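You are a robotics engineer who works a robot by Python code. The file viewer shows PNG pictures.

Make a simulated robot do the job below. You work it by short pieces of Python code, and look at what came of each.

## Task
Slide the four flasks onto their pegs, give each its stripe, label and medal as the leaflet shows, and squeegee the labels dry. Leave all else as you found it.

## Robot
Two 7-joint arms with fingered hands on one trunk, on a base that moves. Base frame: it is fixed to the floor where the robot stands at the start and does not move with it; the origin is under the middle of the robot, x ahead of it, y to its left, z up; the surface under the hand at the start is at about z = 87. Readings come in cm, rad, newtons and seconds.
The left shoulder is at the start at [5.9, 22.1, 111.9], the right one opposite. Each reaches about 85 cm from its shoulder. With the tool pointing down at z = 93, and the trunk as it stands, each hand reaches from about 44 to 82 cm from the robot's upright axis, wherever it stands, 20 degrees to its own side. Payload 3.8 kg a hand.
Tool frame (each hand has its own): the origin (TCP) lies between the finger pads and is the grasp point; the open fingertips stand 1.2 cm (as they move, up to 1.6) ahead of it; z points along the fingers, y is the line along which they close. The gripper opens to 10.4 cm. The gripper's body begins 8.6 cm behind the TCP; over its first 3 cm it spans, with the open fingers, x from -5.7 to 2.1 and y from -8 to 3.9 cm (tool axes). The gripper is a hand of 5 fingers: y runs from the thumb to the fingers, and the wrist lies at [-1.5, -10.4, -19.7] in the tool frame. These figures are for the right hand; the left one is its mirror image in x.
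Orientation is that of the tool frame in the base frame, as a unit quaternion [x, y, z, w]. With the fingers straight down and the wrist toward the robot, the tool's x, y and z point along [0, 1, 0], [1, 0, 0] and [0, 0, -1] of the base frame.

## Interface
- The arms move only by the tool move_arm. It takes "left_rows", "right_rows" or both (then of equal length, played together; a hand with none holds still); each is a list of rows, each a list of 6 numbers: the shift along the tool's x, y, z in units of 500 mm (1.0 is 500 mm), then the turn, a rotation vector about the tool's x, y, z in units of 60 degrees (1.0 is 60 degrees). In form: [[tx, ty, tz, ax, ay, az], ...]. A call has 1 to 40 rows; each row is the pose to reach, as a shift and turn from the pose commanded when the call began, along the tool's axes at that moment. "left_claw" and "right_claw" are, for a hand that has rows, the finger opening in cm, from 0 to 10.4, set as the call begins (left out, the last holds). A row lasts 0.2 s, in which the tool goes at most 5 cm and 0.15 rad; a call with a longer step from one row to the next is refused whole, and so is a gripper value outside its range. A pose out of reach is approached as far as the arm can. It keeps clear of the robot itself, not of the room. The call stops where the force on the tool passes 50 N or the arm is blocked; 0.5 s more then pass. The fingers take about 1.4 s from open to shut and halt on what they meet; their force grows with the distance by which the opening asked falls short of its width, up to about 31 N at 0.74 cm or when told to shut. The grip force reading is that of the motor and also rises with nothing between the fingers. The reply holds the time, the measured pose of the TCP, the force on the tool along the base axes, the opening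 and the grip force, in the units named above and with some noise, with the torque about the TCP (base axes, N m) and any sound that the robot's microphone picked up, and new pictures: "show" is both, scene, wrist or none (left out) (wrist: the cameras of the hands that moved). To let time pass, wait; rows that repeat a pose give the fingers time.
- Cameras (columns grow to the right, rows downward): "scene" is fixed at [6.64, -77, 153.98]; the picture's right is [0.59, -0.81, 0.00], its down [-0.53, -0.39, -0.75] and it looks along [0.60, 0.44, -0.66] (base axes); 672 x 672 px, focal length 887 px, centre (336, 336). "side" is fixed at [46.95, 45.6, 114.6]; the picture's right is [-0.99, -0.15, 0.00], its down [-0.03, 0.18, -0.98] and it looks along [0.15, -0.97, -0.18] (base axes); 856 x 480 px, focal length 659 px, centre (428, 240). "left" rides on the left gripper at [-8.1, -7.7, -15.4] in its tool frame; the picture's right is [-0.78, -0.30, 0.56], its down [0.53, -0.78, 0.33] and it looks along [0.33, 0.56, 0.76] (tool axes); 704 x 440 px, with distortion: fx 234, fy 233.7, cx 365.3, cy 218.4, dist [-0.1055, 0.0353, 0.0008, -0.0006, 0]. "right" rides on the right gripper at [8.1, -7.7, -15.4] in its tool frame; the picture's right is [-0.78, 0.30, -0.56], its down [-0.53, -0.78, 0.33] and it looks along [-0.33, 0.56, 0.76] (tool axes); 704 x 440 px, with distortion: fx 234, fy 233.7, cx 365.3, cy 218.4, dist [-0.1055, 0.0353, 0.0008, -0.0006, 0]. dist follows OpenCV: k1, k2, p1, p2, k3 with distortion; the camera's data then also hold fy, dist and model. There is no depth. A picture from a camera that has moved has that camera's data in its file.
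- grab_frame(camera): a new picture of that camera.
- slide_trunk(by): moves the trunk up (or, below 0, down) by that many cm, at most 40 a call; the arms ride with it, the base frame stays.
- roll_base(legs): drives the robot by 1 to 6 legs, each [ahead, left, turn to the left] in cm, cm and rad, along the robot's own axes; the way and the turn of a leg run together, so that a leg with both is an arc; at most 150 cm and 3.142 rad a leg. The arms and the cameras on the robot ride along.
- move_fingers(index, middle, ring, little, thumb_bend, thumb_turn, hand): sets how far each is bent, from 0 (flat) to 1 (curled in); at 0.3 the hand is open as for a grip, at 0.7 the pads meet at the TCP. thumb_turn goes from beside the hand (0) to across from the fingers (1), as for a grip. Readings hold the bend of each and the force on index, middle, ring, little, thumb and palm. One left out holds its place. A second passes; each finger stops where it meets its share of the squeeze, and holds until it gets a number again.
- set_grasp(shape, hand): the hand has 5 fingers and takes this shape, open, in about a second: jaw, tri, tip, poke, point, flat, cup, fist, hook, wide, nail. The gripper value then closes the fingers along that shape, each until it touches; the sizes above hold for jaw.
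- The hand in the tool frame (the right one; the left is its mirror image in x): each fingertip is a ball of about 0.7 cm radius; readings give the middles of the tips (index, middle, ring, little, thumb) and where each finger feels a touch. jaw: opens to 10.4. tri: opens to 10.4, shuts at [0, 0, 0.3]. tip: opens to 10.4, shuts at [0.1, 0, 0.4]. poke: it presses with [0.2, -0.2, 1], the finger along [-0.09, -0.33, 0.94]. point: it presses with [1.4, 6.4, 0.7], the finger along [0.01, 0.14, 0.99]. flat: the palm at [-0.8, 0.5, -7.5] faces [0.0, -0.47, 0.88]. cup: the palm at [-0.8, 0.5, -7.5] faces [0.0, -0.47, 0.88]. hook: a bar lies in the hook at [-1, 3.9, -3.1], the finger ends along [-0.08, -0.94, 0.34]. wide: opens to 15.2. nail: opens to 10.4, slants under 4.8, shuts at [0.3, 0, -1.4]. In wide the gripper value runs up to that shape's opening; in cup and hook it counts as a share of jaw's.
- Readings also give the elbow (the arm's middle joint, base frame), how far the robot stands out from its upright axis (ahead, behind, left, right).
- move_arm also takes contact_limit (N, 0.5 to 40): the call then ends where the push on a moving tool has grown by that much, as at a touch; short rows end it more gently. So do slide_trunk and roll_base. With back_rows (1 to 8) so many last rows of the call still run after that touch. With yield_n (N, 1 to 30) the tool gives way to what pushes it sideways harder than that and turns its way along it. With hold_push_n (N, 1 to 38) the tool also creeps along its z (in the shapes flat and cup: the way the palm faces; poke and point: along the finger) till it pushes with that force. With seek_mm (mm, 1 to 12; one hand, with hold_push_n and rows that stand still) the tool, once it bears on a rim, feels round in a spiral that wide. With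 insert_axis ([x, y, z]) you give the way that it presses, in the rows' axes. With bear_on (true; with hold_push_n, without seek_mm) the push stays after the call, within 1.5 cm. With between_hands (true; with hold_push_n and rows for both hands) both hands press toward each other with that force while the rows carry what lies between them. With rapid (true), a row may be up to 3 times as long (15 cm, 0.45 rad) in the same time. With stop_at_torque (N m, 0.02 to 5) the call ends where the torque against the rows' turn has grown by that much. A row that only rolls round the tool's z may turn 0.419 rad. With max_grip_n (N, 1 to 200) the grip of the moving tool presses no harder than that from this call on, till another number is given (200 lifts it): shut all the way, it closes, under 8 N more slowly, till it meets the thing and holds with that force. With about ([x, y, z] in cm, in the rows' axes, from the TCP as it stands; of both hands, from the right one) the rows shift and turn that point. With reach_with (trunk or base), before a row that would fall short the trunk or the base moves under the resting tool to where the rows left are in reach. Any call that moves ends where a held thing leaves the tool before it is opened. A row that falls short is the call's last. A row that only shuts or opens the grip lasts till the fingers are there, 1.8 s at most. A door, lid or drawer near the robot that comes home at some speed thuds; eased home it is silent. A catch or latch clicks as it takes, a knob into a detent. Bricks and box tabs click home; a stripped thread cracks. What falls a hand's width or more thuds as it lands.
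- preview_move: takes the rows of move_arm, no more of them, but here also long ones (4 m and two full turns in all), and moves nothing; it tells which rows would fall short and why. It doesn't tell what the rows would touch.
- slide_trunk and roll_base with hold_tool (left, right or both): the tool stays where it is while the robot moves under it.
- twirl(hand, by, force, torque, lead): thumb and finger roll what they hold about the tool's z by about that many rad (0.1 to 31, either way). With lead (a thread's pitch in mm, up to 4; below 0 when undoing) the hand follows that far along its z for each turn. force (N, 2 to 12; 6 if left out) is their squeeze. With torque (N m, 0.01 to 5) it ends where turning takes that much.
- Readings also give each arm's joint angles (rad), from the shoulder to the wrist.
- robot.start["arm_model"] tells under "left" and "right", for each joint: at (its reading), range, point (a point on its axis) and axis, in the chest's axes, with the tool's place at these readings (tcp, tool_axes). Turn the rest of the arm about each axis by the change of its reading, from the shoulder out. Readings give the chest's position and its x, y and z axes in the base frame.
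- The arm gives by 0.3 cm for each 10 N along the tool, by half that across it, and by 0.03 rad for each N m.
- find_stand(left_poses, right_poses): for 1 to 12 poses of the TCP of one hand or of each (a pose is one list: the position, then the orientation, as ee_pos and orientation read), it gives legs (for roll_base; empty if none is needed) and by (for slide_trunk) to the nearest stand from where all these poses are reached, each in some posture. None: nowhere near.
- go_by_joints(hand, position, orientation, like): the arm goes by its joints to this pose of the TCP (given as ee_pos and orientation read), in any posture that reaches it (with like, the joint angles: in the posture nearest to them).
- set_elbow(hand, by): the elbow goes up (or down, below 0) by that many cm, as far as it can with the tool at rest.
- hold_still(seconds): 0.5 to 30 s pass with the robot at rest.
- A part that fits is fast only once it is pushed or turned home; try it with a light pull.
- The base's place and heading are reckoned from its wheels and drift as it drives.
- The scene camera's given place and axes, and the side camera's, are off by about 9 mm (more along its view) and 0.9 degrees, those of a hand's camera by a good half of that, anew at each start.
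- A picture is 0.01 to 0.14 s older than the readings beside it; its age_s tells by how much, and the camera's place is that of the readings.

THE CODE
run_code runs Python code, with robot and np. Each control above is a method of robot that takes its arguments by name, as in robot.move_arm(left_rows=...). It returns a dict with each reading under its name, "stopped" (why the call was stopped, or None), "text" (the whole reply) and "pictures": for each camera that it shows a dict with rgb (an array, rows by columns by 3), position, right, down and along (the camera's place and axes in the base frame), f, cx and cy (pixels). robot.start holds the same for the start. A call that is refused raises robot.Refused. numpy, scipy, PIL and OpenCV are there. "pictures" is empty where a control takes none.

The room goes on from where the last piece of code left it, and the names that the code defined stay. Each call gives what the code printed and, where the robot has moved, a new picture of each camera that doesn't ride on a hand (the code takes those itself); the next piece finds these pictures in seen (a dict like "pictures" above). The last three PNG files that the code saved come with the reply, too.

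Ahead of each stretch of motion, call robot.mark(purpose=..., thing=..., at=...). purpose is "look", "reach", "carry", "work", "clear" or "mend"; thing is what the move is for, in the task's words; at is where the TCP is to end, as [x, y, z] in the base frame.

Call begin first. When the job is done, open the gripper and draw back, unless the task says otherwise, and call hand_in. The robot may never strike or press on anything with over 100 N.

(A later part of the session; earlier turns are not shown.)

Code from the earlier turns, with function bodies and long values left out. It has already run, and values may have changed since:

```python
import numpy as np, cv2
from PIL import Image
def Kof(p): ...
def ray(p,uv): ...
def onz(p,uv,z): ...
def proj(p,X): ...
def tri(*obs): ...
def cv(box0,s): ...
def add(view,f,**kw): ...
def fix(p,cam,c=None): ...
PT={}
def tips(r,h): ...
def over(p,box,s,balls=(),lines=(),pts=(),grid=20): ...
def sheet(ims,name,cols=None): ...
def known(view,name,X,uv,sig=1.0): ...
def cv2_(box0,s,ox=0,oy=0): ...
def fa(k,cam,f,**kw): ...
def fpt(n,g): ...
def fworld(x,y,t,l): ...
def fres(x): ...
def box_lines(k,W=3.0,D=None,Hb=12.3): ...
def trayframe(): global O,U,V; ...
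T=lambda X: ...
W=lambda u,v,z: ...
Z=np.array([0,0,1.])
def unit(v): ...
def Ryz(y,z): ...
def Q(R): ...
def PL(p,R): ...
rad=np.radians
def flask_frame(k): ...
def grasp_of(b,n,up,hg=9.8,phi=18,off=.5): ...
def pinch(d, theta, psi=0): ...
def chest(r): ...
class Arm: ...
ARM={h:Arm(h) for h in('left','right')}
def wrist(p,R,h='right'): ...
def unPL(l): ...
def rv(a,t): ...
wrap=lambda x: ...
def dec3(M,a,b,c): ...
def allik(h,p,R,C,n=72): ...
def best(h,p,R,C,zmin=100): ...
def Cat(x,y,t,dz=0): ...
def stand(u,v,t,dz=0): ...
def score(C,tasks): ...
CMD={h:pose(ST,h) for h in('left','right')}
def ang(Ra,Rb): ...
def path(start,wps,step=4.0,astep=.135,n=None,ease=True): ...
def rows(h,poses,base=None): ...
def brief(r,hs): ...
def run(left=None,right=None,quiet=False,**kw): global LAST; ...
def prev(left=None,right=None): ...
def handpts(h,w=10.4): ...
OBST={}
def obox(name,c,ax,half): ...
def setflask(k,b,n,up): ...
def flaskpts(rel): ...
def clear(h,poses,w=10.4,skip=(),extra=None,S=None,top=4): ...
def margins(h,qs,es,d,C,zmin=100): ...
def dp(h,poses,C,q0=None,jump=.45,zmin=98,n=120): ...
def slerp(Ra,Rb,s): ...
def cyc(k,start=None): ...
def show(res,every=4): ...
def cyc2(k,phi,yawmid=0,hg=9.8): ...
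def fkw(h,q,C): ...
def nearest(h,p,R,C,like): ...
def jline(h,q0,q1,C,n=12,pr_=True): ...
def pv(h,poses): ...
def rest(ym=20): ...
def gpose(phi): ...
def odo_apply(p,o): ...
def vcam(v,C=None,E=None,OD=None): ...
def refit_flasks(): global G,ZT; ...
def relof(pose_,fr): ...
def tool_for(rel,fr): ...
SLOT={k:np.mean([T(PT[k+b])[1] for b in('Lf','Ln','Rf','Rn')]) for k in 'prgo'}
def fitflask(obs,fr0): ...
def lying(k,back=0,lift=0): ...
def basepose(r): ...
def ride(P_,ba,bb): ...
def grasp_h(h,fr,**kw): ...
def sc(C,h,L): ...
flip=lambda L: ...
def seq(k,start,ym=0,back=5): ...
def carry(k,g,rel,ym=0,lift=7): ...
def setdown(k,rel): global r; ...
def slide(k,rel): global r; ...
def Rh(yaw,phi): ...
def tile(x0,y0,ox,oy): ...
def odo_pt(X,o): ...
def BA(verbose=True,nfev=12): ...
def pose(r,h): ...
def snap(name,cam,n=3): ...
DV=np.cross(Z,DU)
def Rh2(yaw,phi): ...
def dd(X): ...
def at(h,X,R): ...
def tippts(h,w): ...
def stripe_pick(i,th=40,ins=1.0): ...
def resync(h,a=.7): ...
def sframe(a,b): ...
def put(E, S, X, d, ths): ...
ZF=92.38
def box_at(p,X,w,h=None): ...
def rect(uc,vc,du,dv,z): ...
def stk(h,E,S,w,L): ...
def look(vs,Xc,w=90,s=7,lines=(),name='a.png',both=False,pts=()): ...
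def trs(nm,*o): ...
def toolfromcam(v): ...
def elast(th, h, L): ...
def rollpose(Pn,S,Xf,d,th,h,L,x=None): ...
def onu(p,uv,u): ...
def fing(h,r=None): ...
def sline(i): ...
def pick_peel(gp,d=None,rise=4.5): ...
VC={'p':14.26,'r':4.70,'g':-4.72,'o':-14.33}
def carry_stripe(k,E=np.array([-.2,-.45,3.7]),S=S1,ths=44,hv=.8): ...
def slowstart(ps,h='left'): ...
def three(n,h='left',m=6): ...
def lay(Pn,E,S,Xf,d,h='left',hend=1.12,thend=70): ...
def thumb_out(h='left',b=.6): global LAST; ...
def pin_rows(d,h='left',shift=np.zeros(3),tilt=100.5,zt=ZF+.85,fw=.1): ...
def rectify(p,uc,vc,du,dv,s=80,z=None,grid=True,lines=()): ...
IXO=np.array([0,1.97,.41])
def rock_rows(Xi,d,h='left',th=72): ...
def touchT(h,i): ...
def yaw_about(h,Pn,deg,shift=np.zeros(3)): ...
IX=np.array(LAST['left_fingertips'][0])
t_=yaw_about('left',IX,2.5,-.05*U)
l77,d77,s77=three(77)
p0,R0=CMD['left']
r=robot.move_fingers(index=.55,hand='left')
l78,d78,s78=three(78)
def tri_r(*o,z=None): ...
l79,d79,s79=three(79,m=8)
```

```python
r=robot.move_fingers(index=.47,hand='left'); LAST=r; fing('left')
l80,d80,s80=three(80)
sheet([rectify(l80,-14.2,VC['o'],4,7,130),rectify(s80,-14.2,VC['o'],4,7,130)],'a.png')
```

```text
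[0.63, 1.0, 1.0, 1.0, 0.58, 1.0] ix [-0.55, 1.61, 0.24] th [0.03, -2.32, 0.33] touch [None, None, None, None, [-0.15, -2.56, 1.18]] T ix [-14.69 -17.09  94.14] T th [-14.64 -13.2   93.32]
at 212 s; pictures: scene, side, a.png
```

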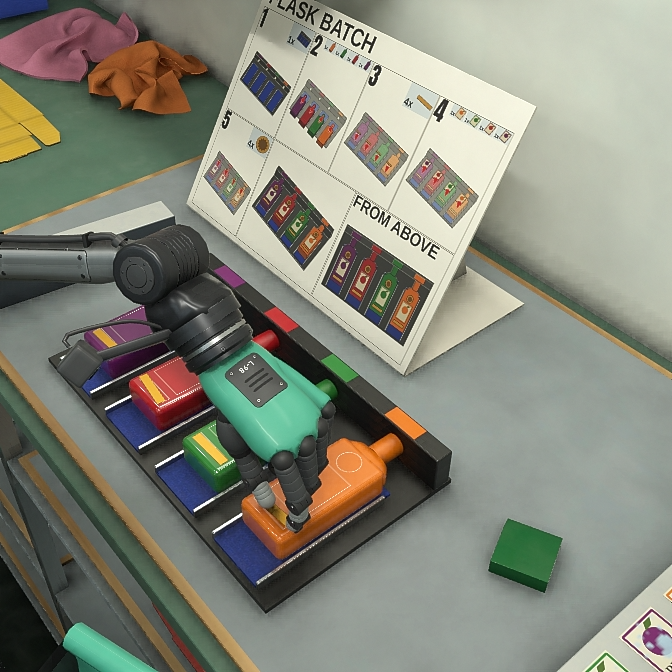

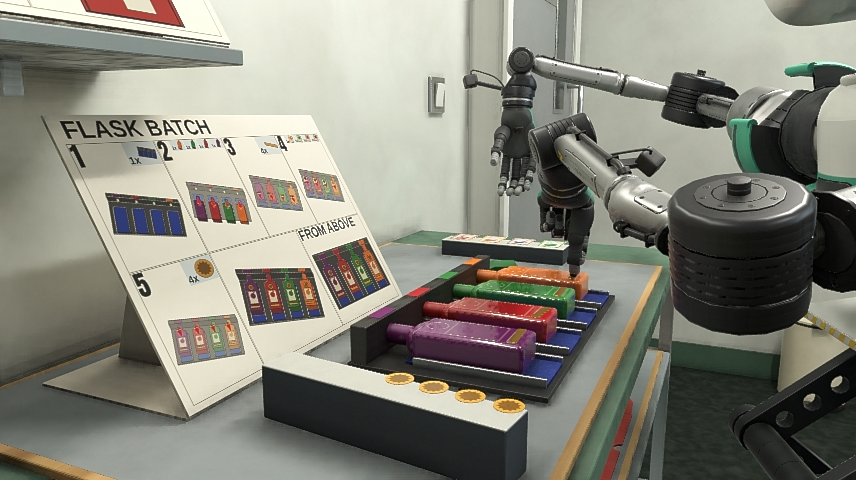

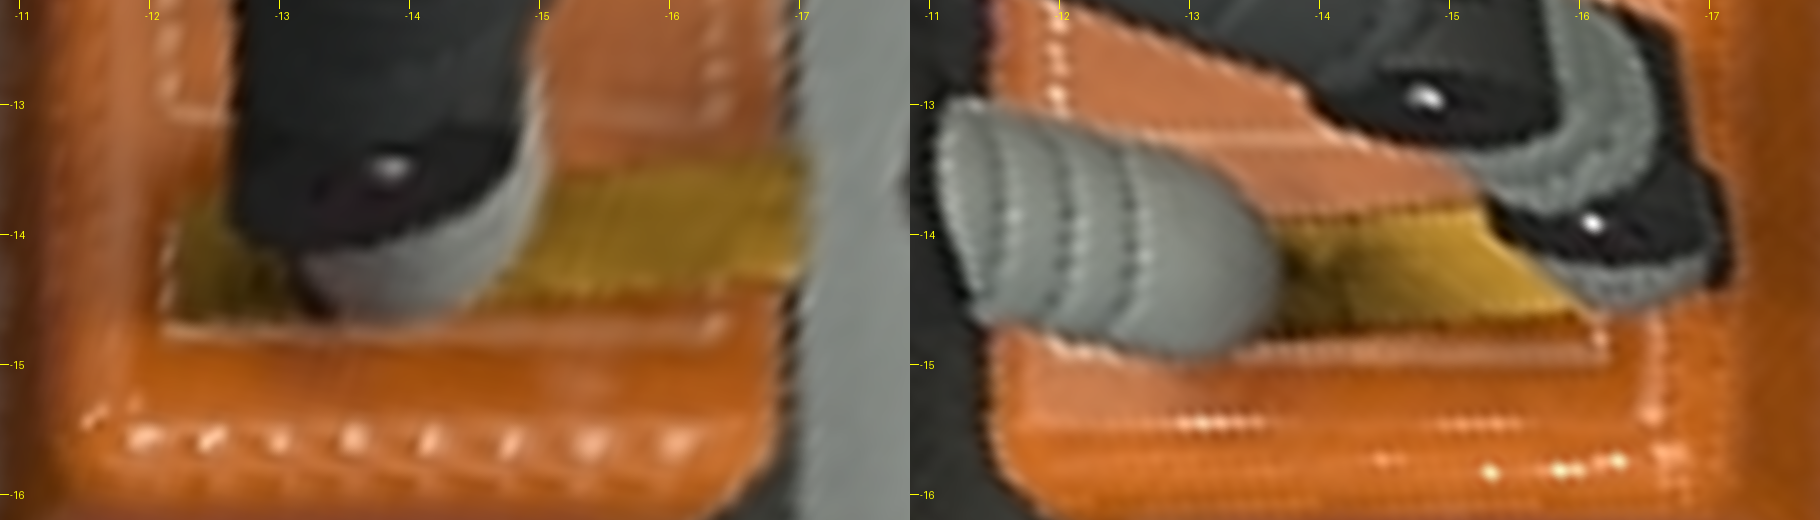

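```python
p0,R0=CMD['left']
Rp=pinch(V,72); tgt=(W(-14.3,-14.12+.3,ZF+1.3)-Rp@IXO,Rp)
ps=path(CMD['left'],[(p0+.9*Z,slerp(R0,Rp,.1)),((p0+tgt[0])/2+.75*Z,slerp(R0,Rp,.6)),tgt],step=1.2,astep=.1)
r=run(left=ps[:2],quiet=True); r=run(left=ps[2:],left_claw=2.4,max_grip_n=12); fing('left')
l81,d81,s81=three(81)
sheet([rectify(l81,-14.2,VC['o'],4,7,130),rectify(s81,-14.2,VC['o'],4,7,130)],'a.png')
```

```text
left T [-14.29 -11.97  94.76] dcmd [0.03 0.1  0.08] ang 0.28 F [-0.8, 0.7, 0.6] Tq [-0.01, 0.0, -0.01] w 2.35 g 0.2 ff [0.1, 0.0, 0.0, 0.0, 0.0, 0.0] q [ 1.7   0.22 -1.4   1.66  1.69 -1.44 -0.46]
clock 214.7 stopped None []
[0.6, 0.93, 0.95, 0.96, 0.62, 1.0] ix [0.03, 1.92, 0.43] th [0.01, -1.95, 0.27] touch None T ix [-14.26 -13.66  93.75] T th [-14.28 -10.03  95.11]
at 215 s; pictures: scene, side, a.png
```

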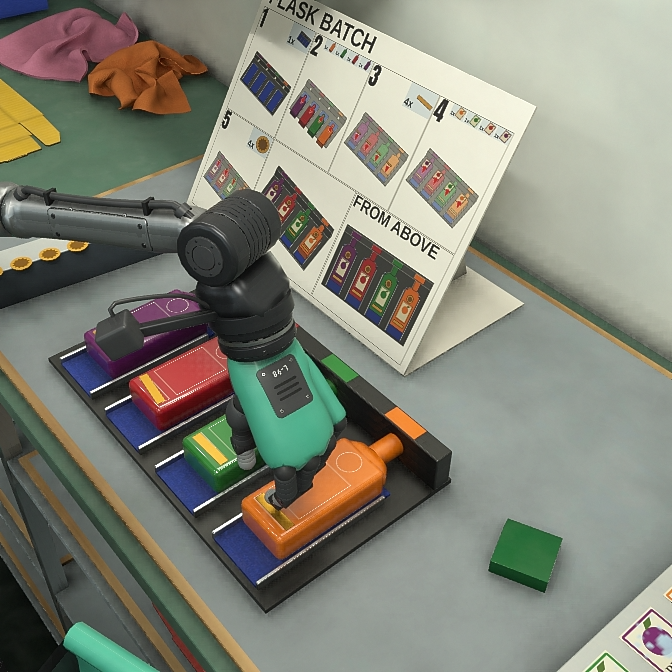

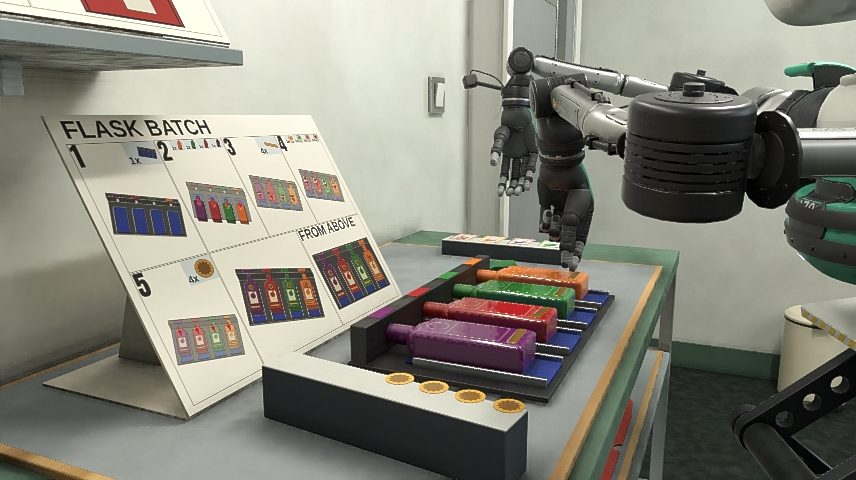

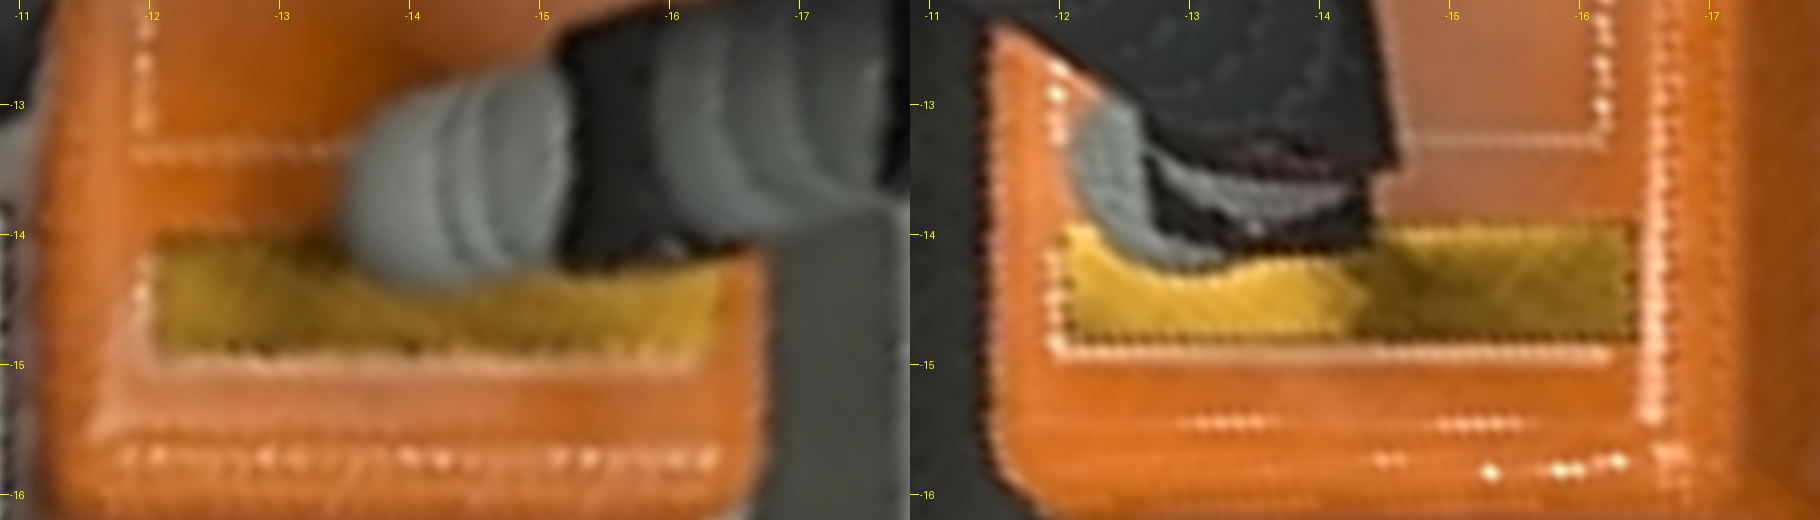

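```python
p0,R0=CMD['left']; p1=p0-.85*Z+.9*V+.1*U
robot.mark(purpose='work',thing='rub the stripe down on the orange flask',at=list(map(float,p1-3.5*V)))
r=run(left=[(p0-.35*Z+.85*V+.1*U,R0),(p1,R0),(p1-.9*V,R0),(p1-1.8*V,R0),(p1-2.7*V,R0),(p1-3.5*V,R0)]); fing('left'); print(touchT('left',0))
```

```text
left T [-14.17 -14.43  93.98] dcmd [0.09 0.22 0.15] ang 0.3 F [1.4, 1.0, 5.2] Tq [-0.04, 0.01, -0.03] w 2.22 g 0.1 ff [5.0, 0.0, 0.0, 0.0, 0.1, 0.0] q [ 1.7   0.15 -1.42  1.62  1.67 -1.42 -0.44]
clock 216.4 stopped None []
[0.62, 0.93, 0.95, 0.96, 0.62, 1.0] ix [0.01, 1.69, 0.35] th [0.01, -1.95, 0.27] touch [[-0.26, 1.83, 1.09], None, None, None, None] T ix [-14.17 -15.93  93.12] T th [-14.16 -12.5   94.33]
[-14.43 -15.84  92.38]
at 216 s; pictures: scene, side
```

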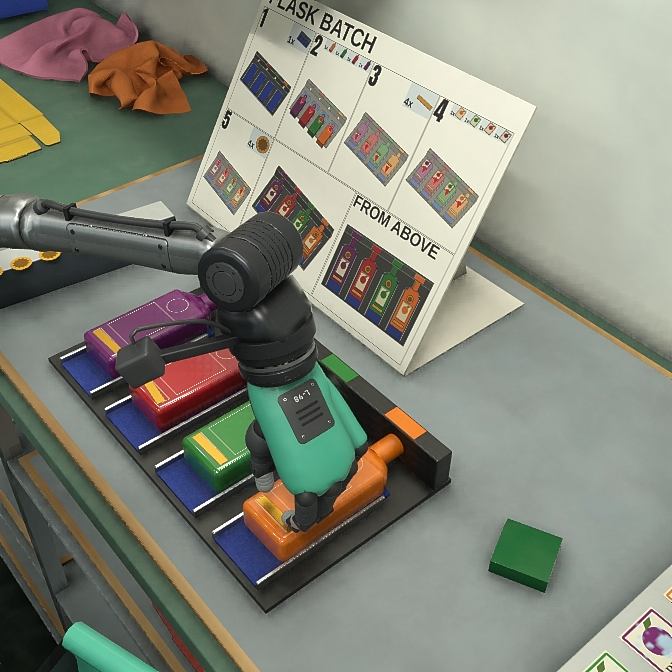

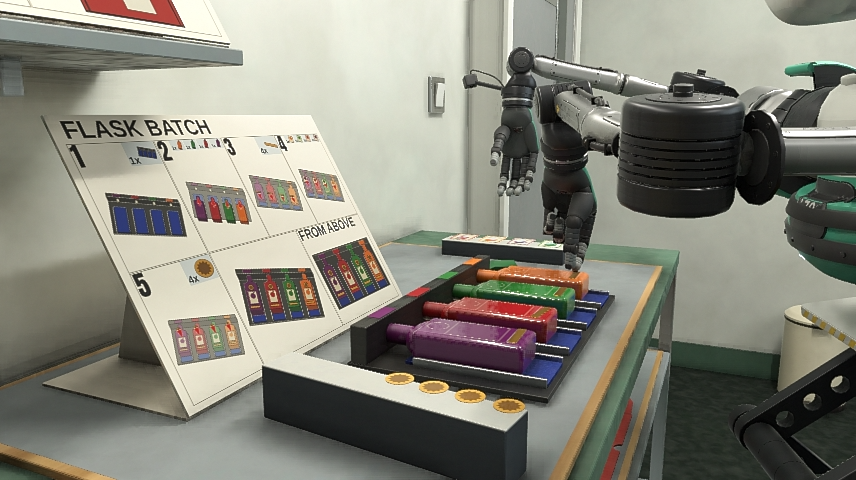

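```python
C=chest(LAST); print('max wrist dist',ARM['right'].d4[0],'chest T',T(C[0]),'lo',ARM['right'].lo,'hi',ARM['right'].hi)
def Cshift(dv,dyaw=0,du=0):
    b=np.array([2.1,-38.4,0]); Rz=rv(Z,rad(dyaw))[0]; return b+Rz@(C[0]-b)+dv*V+du*U,Rz@C[1]
for dv,dy in ((0,0),(5,0),(8,0),(12,0),(16,0),(8,-8),(16,-10)):
    Cc=Cshift(dv,dy); row=[]
    for u in (-.7,5.2,11,16.8): row.append(best('right',*at('right',W(u,-45,91),pinch(V,40)),Cc))
    print('dv',dv,dy,'picks',[(round(b[0],2),round(b[3])) for b in row])
    for k in 'prgo':
        row=[best('right',*at('right',W(-12,SLOT[k],93.5),pinch(U,th)),Cc) for th in (40,55,72,100)]
        print('   ',k,[(round(b[0],2),round(b[3])) for b in row])
r82=snap('r82','right',8); d82=snap('d82','side',8)
sheet([rectify(r82,8,-42.5,28,10,45,z=91.05).rotate(90,expand=True)],'a.png')
Image.fromarray(r82['rgb']).resize((1408,880),Image.LANCZOS).save('b.png')
```

```text
max wrist dist 62.27916477327514 chest T [-53.03 -15.16 112.63] lo [-1.15 -0.4  -2.57  0.03 -2.86 -2.01 -3.  ] hi [2.97 2.57 2.57 2.51 2.86 2.01 3.  ]
dv 0 0 picks [(0.7, 44), (0.71, 50), (0.52, 55), (0.18, 60)]
    p [(0.18, 55), (0.16, 58), (0.05, 61), (-0.49, 67)]
    r [(0.51, 47), (0.53, 50), (0.49, 54), (0.2, 60)]
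    g [(0.51, 38), (0.65, 42), (0.61, 47), (0.34, 54)]
    o [(0.22, 31), (0.39, 35), (0.57, 41), (0.35, 49)]
dv 5 0 picks [(0.7, 47), (0.68, 52), (0.53, 57), (0.01, 62)]
    p [(0.37, 51), (0.38, 53), (0.34, 57), (-0.13, 63)]
    r [(0.64, 42), (0.66, 45), (0.61, 50), (0.31, 57)]
    g [(0.35, 34), (0.51, 38), (0.59, 43), (0.36, 52)]
    o [(0.1, 28), (0.27, 33), (0.5, 38), (0.33, 47)]
dv 8 0 picks [(0.68, 48), (0.68, 53), (0.41, 58), (-0.12, 63)]
    p [(0.46, 48), (0.48, 51), (0.45, 55), (0.1, 61)]
    r [(0.56, 40), (0.67, 43), (0.6, 48), (0.34, 55)]
    g [(0.26, 32), (0.42, 36), (0.57, 42), (0.35, 50)]
    o [(0.03, 26), (0.22, 31), (0.45, 37), (0.29, 46)]
dv 12 0 picks [(0.66, 50), (0.66, 55), (0.21, 60), (-0.3, 65)]
    p [(0.57, 44), (0.59, 47), (0.57, 52), (0.27, 59)]
    r [(0.42, 36), (0.58, 40), (0.59, 45), (0.35, 53)]
    g [(0.16, 29), (0.33, 34), (0.53, 39), (0.33, 48)]
    o [(-0.01, 24), (0.16, 29), (0.4, 36), (0.27, 45)]
dv 16 0 picks [(0.66, 53), (0.47, 58), (-0.01, 62), (-0.5, 67)]
    p [(0.61, 41), (0.65, 44), (0.59, 49), (0.32, 56)]
    r [(0.3, 33), (0.46, 37), (0.57, 42), (0.35, 51)]
    g [(0.06, 27), (0.24, 32), (0.47, 38), (0.29, 47)]
    o [(-0.01, 23), (0.12, 28), (0.36, 35), (0.29, 44)]
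dv 8 -8 picks [(0.7, 50), (0.54, 55), (0.23, 60), (-0.31, 65)]
    p [(0.29, 51), (0.29, 54), (0.23, 58), (-0.22, 64)]
    r [(0.58, 42), (0.6, 46), (0.55, 51), (0.24, 58)]
    g [(0.38, 35), (0.55, 39), (0.58, 45), (0.31, 53)]
    o [(0.15, 29), (0.34, 34), (0.53, 40), (0.27, 49)]
dv 16 -10 picks [(0.64, 54), (0.3, 59), (-0.2, 64), (-0.71, 69)]
    p [(0.51, 44), (0.52, 48), (0.47, 52), (0.17, 60)]
    r [(0.45, 37), (0.62, 41), (0.57, 46), (0.29, 55)]
    g [(0.21, 31), (0.39, 36), (0.52, 42), (0.27, 51)]
    o [(0.05, 26), (0.26, 32), (0.43, 38), (0.21, 48)]
at 216 s; pictures: a.png, b.png
```

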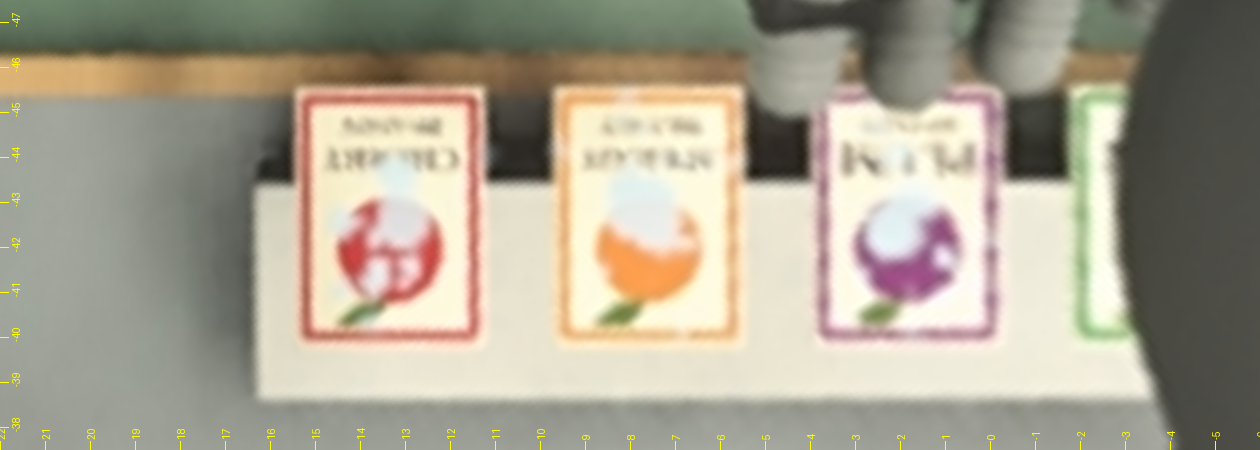

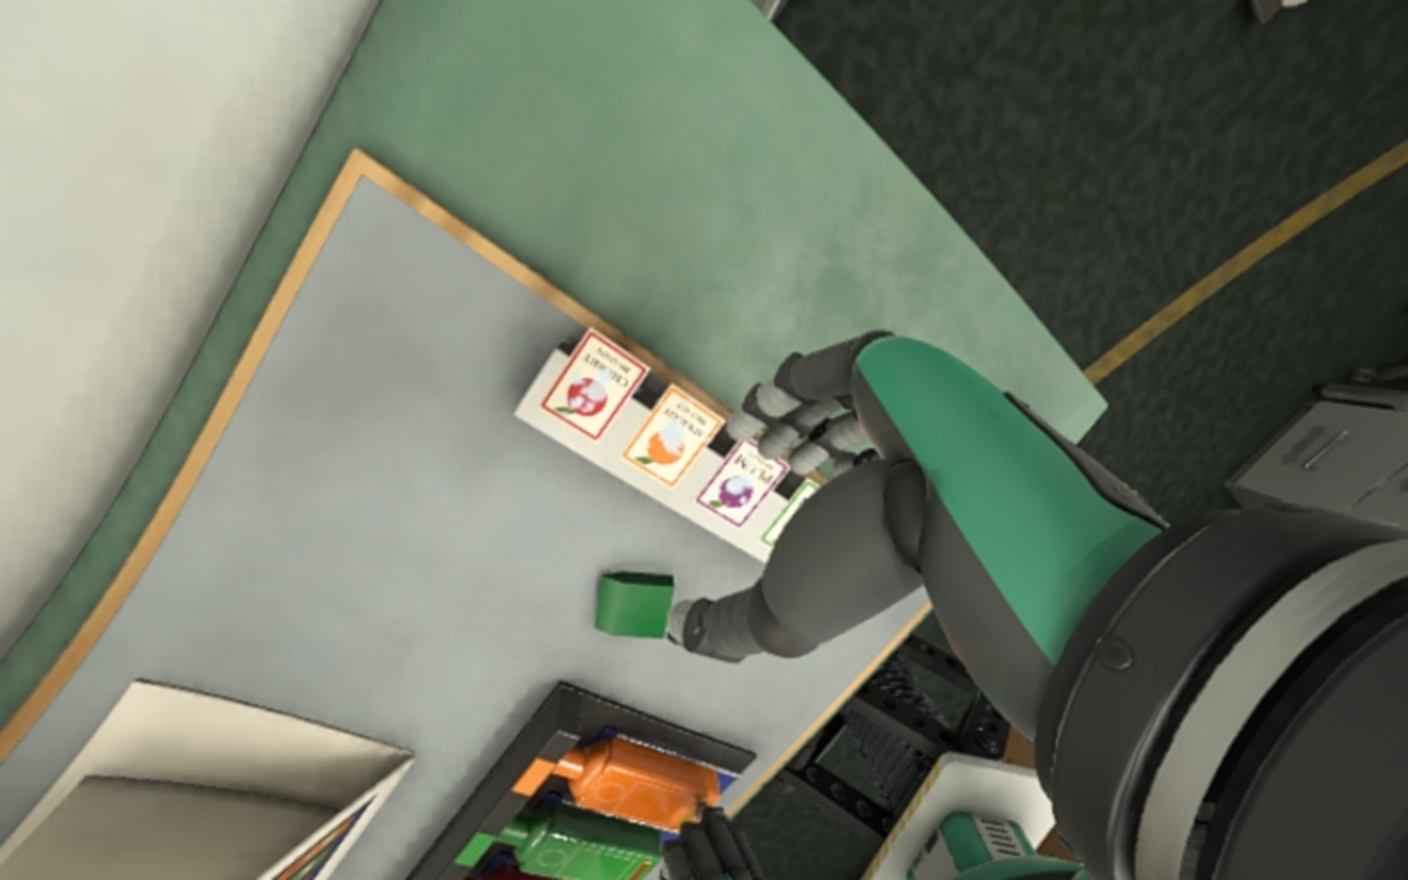

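```python
s82=snap('s82','scene',8)
ims=[rectify(p,1,-42.5,14,10,60,z=91.05) for p in (r82,s82,d82)]
sheet(ims,'a.png')
print(T(r82['position']),T(s82['position']),T(d82['position']))
print({k:(T(v[0]).round(2),v[2]) for k,v in OBST.items() if k in('lstand','squeegee','leaflet')})
```

```text
[ 14.82 -49.27 119.15] [-40.67 -52.69 153.45] [-32.83  76.11 114.44]
{'lstand': (array([  8.19, -41.48,  89.5 ]), array([15.3,  2.7,  1.5])), 'squeegee': (array([  1.32, -29.21,  88.75]), array([2.45, 2.45, 0.75])), 'leaflet': (array([ 15.96,  14.73, 101.49]), array([14.93, 21.  ,  0.3 ]))}
at 216 s; pictures: a.png
```

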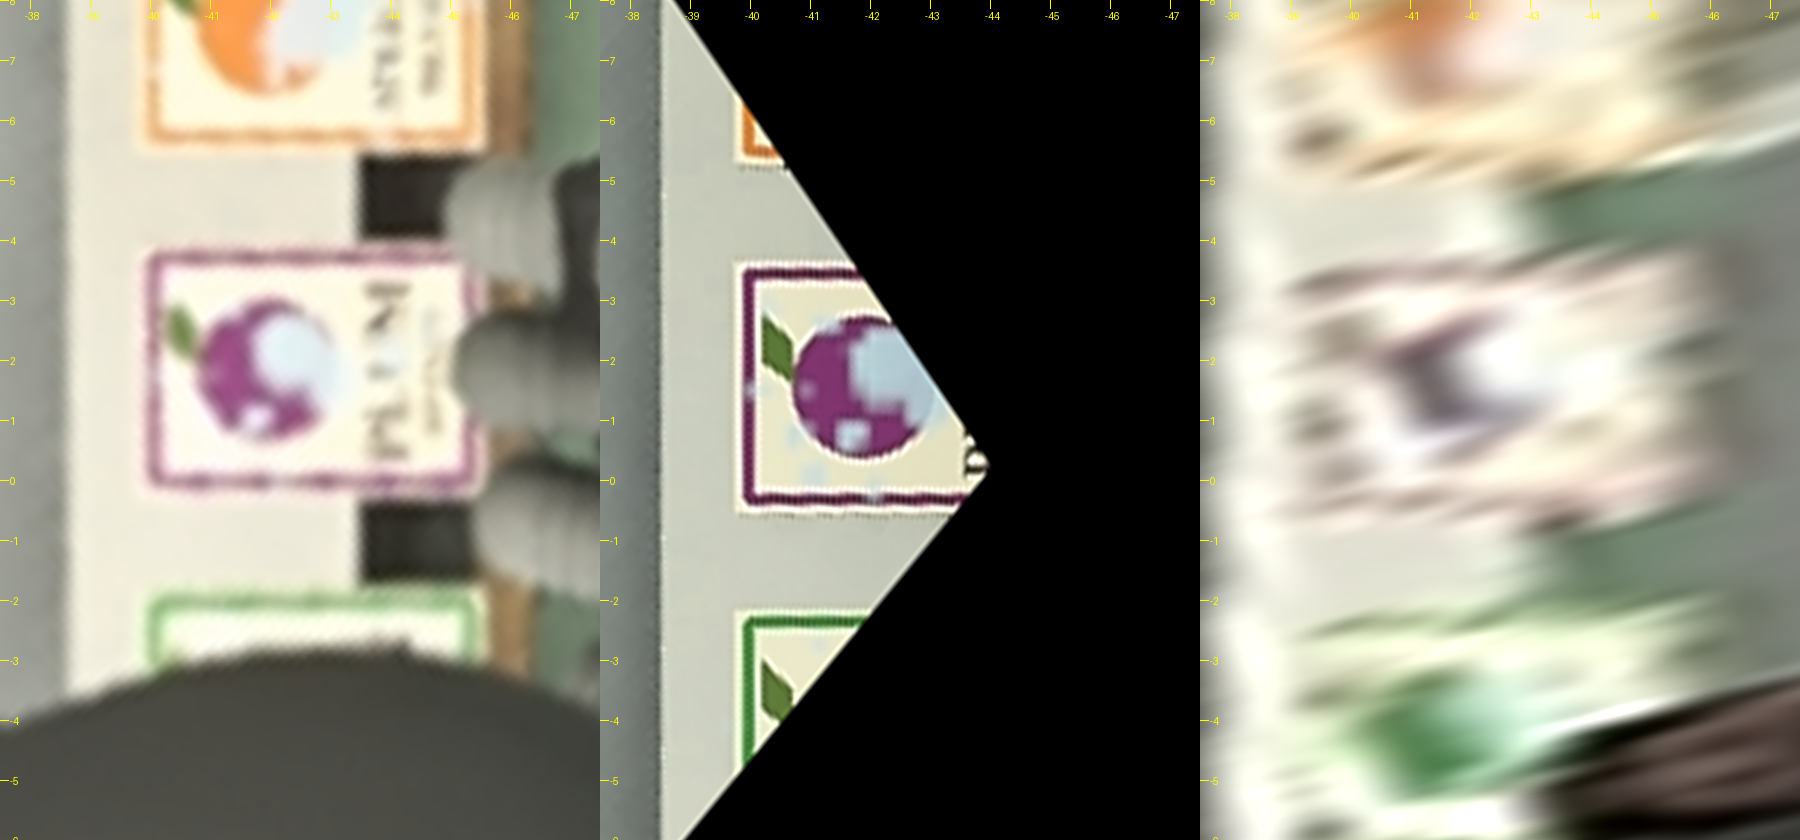

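```python
LU={'g':-4.05,'p':1.72,'o':7.48,'r':13.25}; ZL=91.0; LV0=-45.58
obox('lstand',W(4.6,-41.0,89.45),[U,V,Z],[11.7,2.45,1.5])
def label_pick(k,th=42,ins=1.0): return at('right',W(LU[k],LV0+ins,ZL),pinch(V,th))
gp=label_pick('g'); hi=(gp[0]-2.6*V+3.5*Z,gp[1]); pre=(gp[0]-1.3*V+.3*Z,gp[1])
pr_=path(CMD['right'],[hi,pre],step=3.5)
p0,R0=CMD['left']; park=(W(-8,27,99.5),pinch(DV,45))
pl_=path(CMD['left'],[(p0+2.6*Z+.8*V,slerp(R0,park[1],.05)),(W(-11,6,99.5),slerp(R0,park[1],.6)),park],step=4.3)
n=len(pl_); pr_=path(CMD['right'],[hi,pre],step=3.5,n=n); print(n)
clear('right',pr_+[gp],S=tippts('right',2.2),top=4); clear('left',pl_,S=tippts('left',2.4))
print(pv('right',pr_+[gp]),pv('left',pl_))
print([ (k,T(PT[k]).round(2)) for k in('m1','m2','m3','m4')])
```

```text
12
clear right 13 rows [(0.7, 'lstand', 12, (0.0, -1.8, 0.3)), (0.96, 'table', 12, (0.0, 1.8, 0.4)), (11.39, 'squeegee', 12, (0.0, -1.8, 0.3)), (23.51, 'tray', 12, (0.0, -1.8, 0.3))]
clear left 12 rows [(2.01, 'fo', 0, (-0.0, 1.9, 0.4)), (4.42, 'fg', 2, (-0.0, 1.9, 0.4)), (4.69, 'tray', 0, (-0.0, 1.9, 0.4)), (4.9, 'fp', 8, (-0.0, 1.9, 0.4))]
every row is in reach every row is in reach
[('m1', array([-9.43, 30.1 , 93.01])), ('m2', array([-12.71,  30.52,  93.  ])), ('m3', array([-15.98,  30.93,  93.  ])), ('m4', array([-19.24,  31.33,  93.  ]))]
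at 216 s; pictures: scene, side
```

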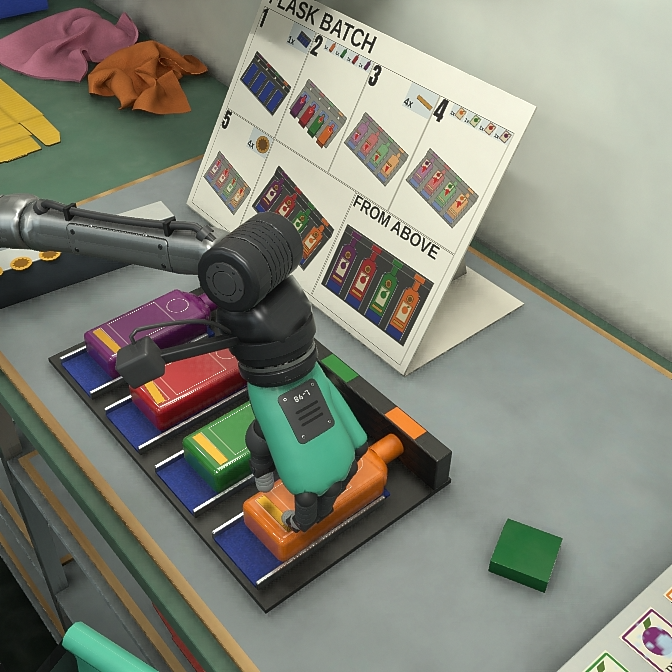

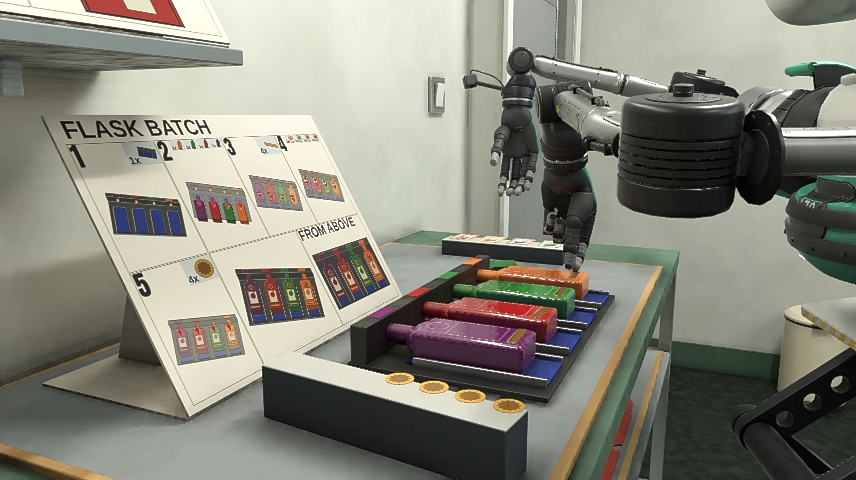

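```python
robot.mark(purpose='reach',thing='label for the green flask',at=list(map(float,gp[0])))
r=robot.set_grasp(shape='tip',hand='right'); LAST=r
r=run(left=pl_,right=pr_,right_claw=2.2,left_claw=2.4,max_grip_n=12); fing('right')
r83,d83,s83=three(83,'right',8)
def lline(k): return rect(LU[k],LV0+2.89,4.2,5.78,ZL)
tp_=tips(LAST,'right'); Xc=gp[0]+1.5*V
ims=[over(p,box_at(p,Xc,w),630//w,balls=[(tp_[0],.7),(tp_[4],.7)],lines=[lline('g')]) for p,w in ((r83,126),(d83,63),(s83,126))]
sheet(ims,'a.png')
sheet([rectify(s83,-10,VC[k],13,7,55) for k in 'prgo'],'b.png')
```

```text
left T [-7.93 27.07 99.49] dcmd [ 0.09  0.05 -0.01] ang 0.44 F [0.8, -0.2, 0.2] Tq [-0.03, -0.01, -0.01] w 2.44 g 0.0 ff [0.0, 0.0, 0.0, 0.0, 0.1, 0.0] q [ 1.87  0.68 -1.5   1.38  1.51 -1.77 -1.34]
right T [ -4.38 -46.19  91.38] dcmd [-0.22  0.05 -0.19] ang 0.16 F [0.2, -0.2, -0.4] Tq [0.02, -0.03, 0.02] w 1.98 g 0.0 ff [0.0, 0.1, 0.1, 0.0, 0.0, 0.1] q [ 2.44  1.88 -2.1   1.91  1.6  -1.69  1.99]
clock 220.3 stopped None []
[0.61, 0.93, 0.95, 0.96, 0.62, 1.0] ix [-0.04, 1.65, 0.45] th [0.05, -1.86, 0.31] touch None T ix [ -4.42 -46.96  89.85] T th [ -4.32 -44.71  92.55]
at 220 s; pictures: scene, side, a.png, b.png
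```

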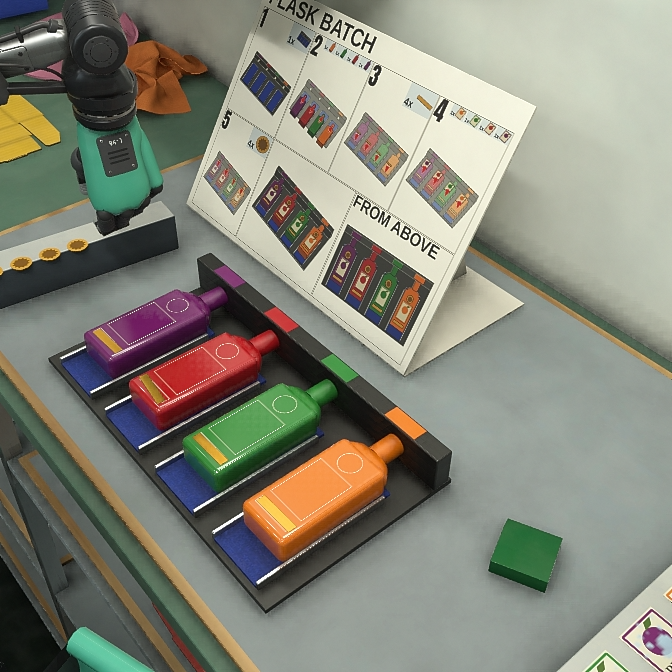

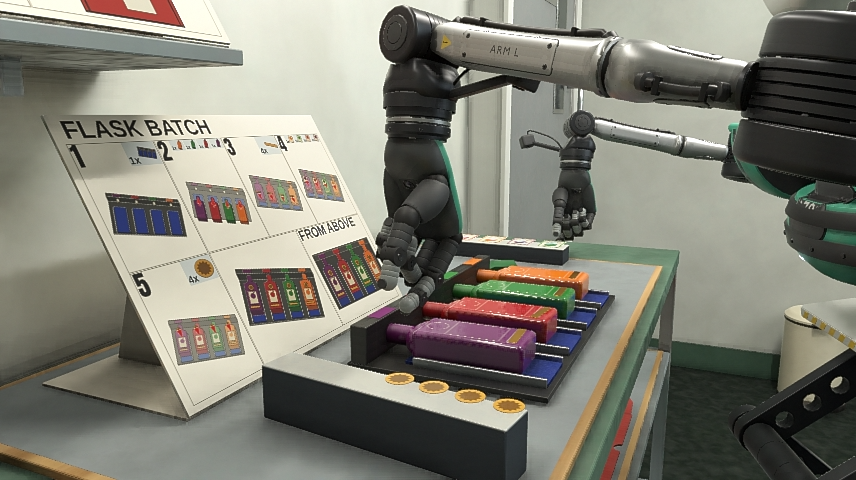

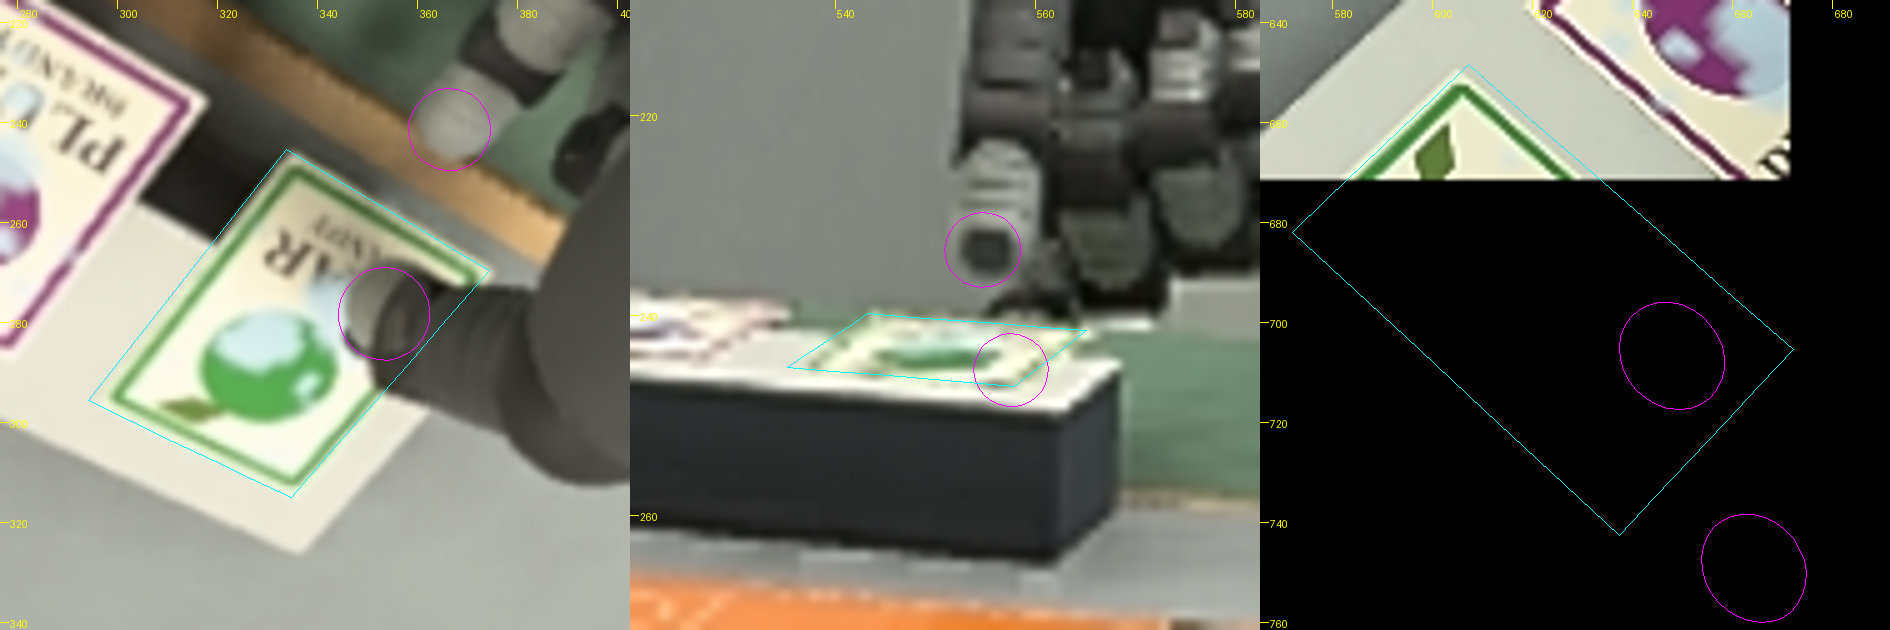

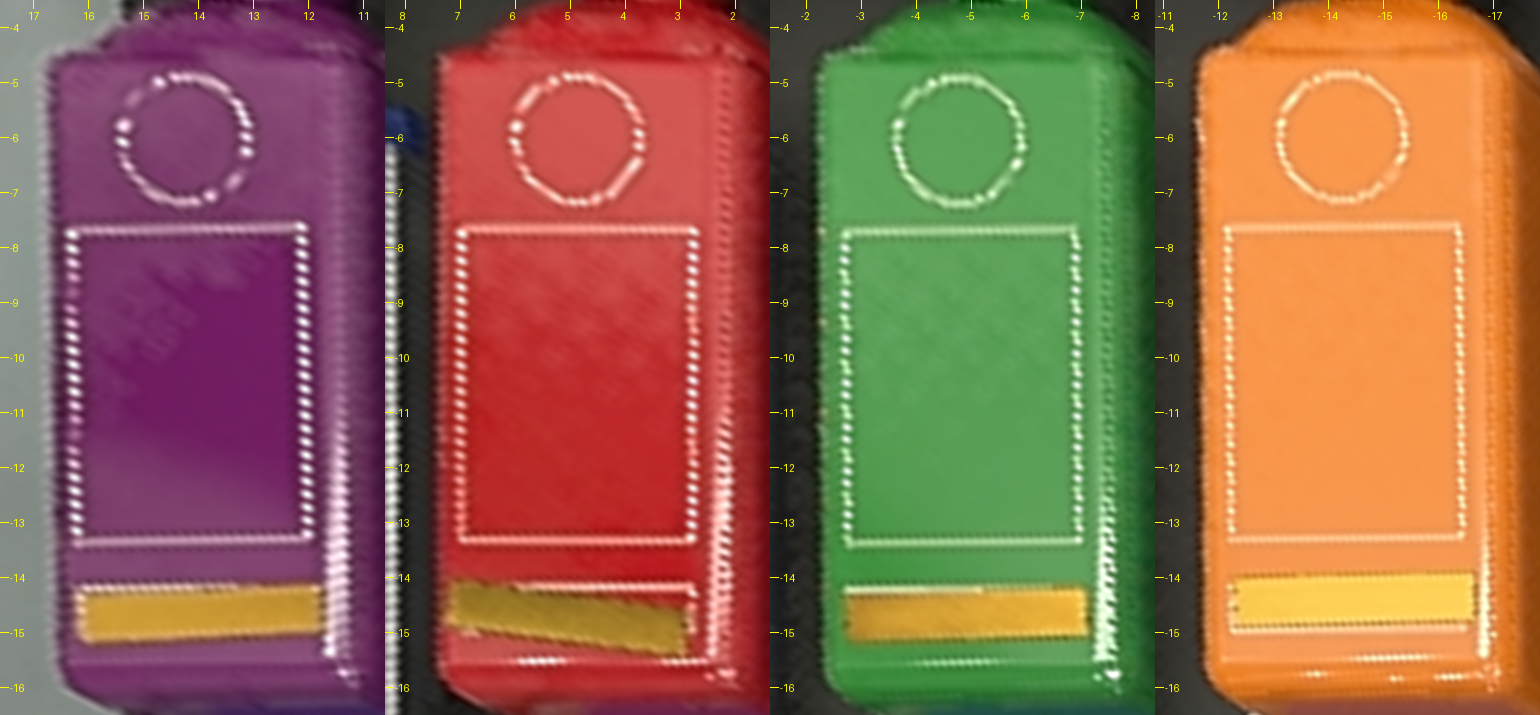

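```python
def pinch_in(h,gp):
    resync(h); p0,R0=CMD[h]
    run(**{h:[(p0+(gp[0]-p0)*.6,gp[1]),gp]},quiet=True)
    r=run(**{h:[gp],h+'_claw':0},max_grip_n=6); fing(h); return r
gp=(gp[0]-.05*U+.05*Z,gp[1])
r=pinch_in('right',gp)
r84,d84,s84=three(84,'right',6)
ims=[over(p,box_at(p,Xc,w),630//w,lines=[lline('g')]) for p,w in ((r84,126),(d84,63))]
sheet(ims,'a.png')
```

```text
right T [ -4.31 -45.03  91.36] dcmd [-0.15 -0.12  0.04] ang 0.25 F [-1.0, 0.3, 1.0] Tq [0.04, -0.01, 0.0] w 0.0 g 6.1 ff [4.7, 0.0, 0.0, 0.1, 7.6, 0.1] q [ 2.43  1.86 -2.12  1.92  1.62 -1.67  2.03]
clock 222.7 stopped None []
[0.7, 0.95, 0.97, 0.98, 0.69, 1.0] ix [0.12, 0.1, 0.29] th [0.0, -0.96, 0.34] touch [[0.3, -0.4, -0.03], None, None, None, [0.0, -0.48, 0.46]] T ix [ -4.19 -44.88  91.09] T th [ -4.31 -44.13  91.84]
at 223 s; pictures: scene, side, a.png
```

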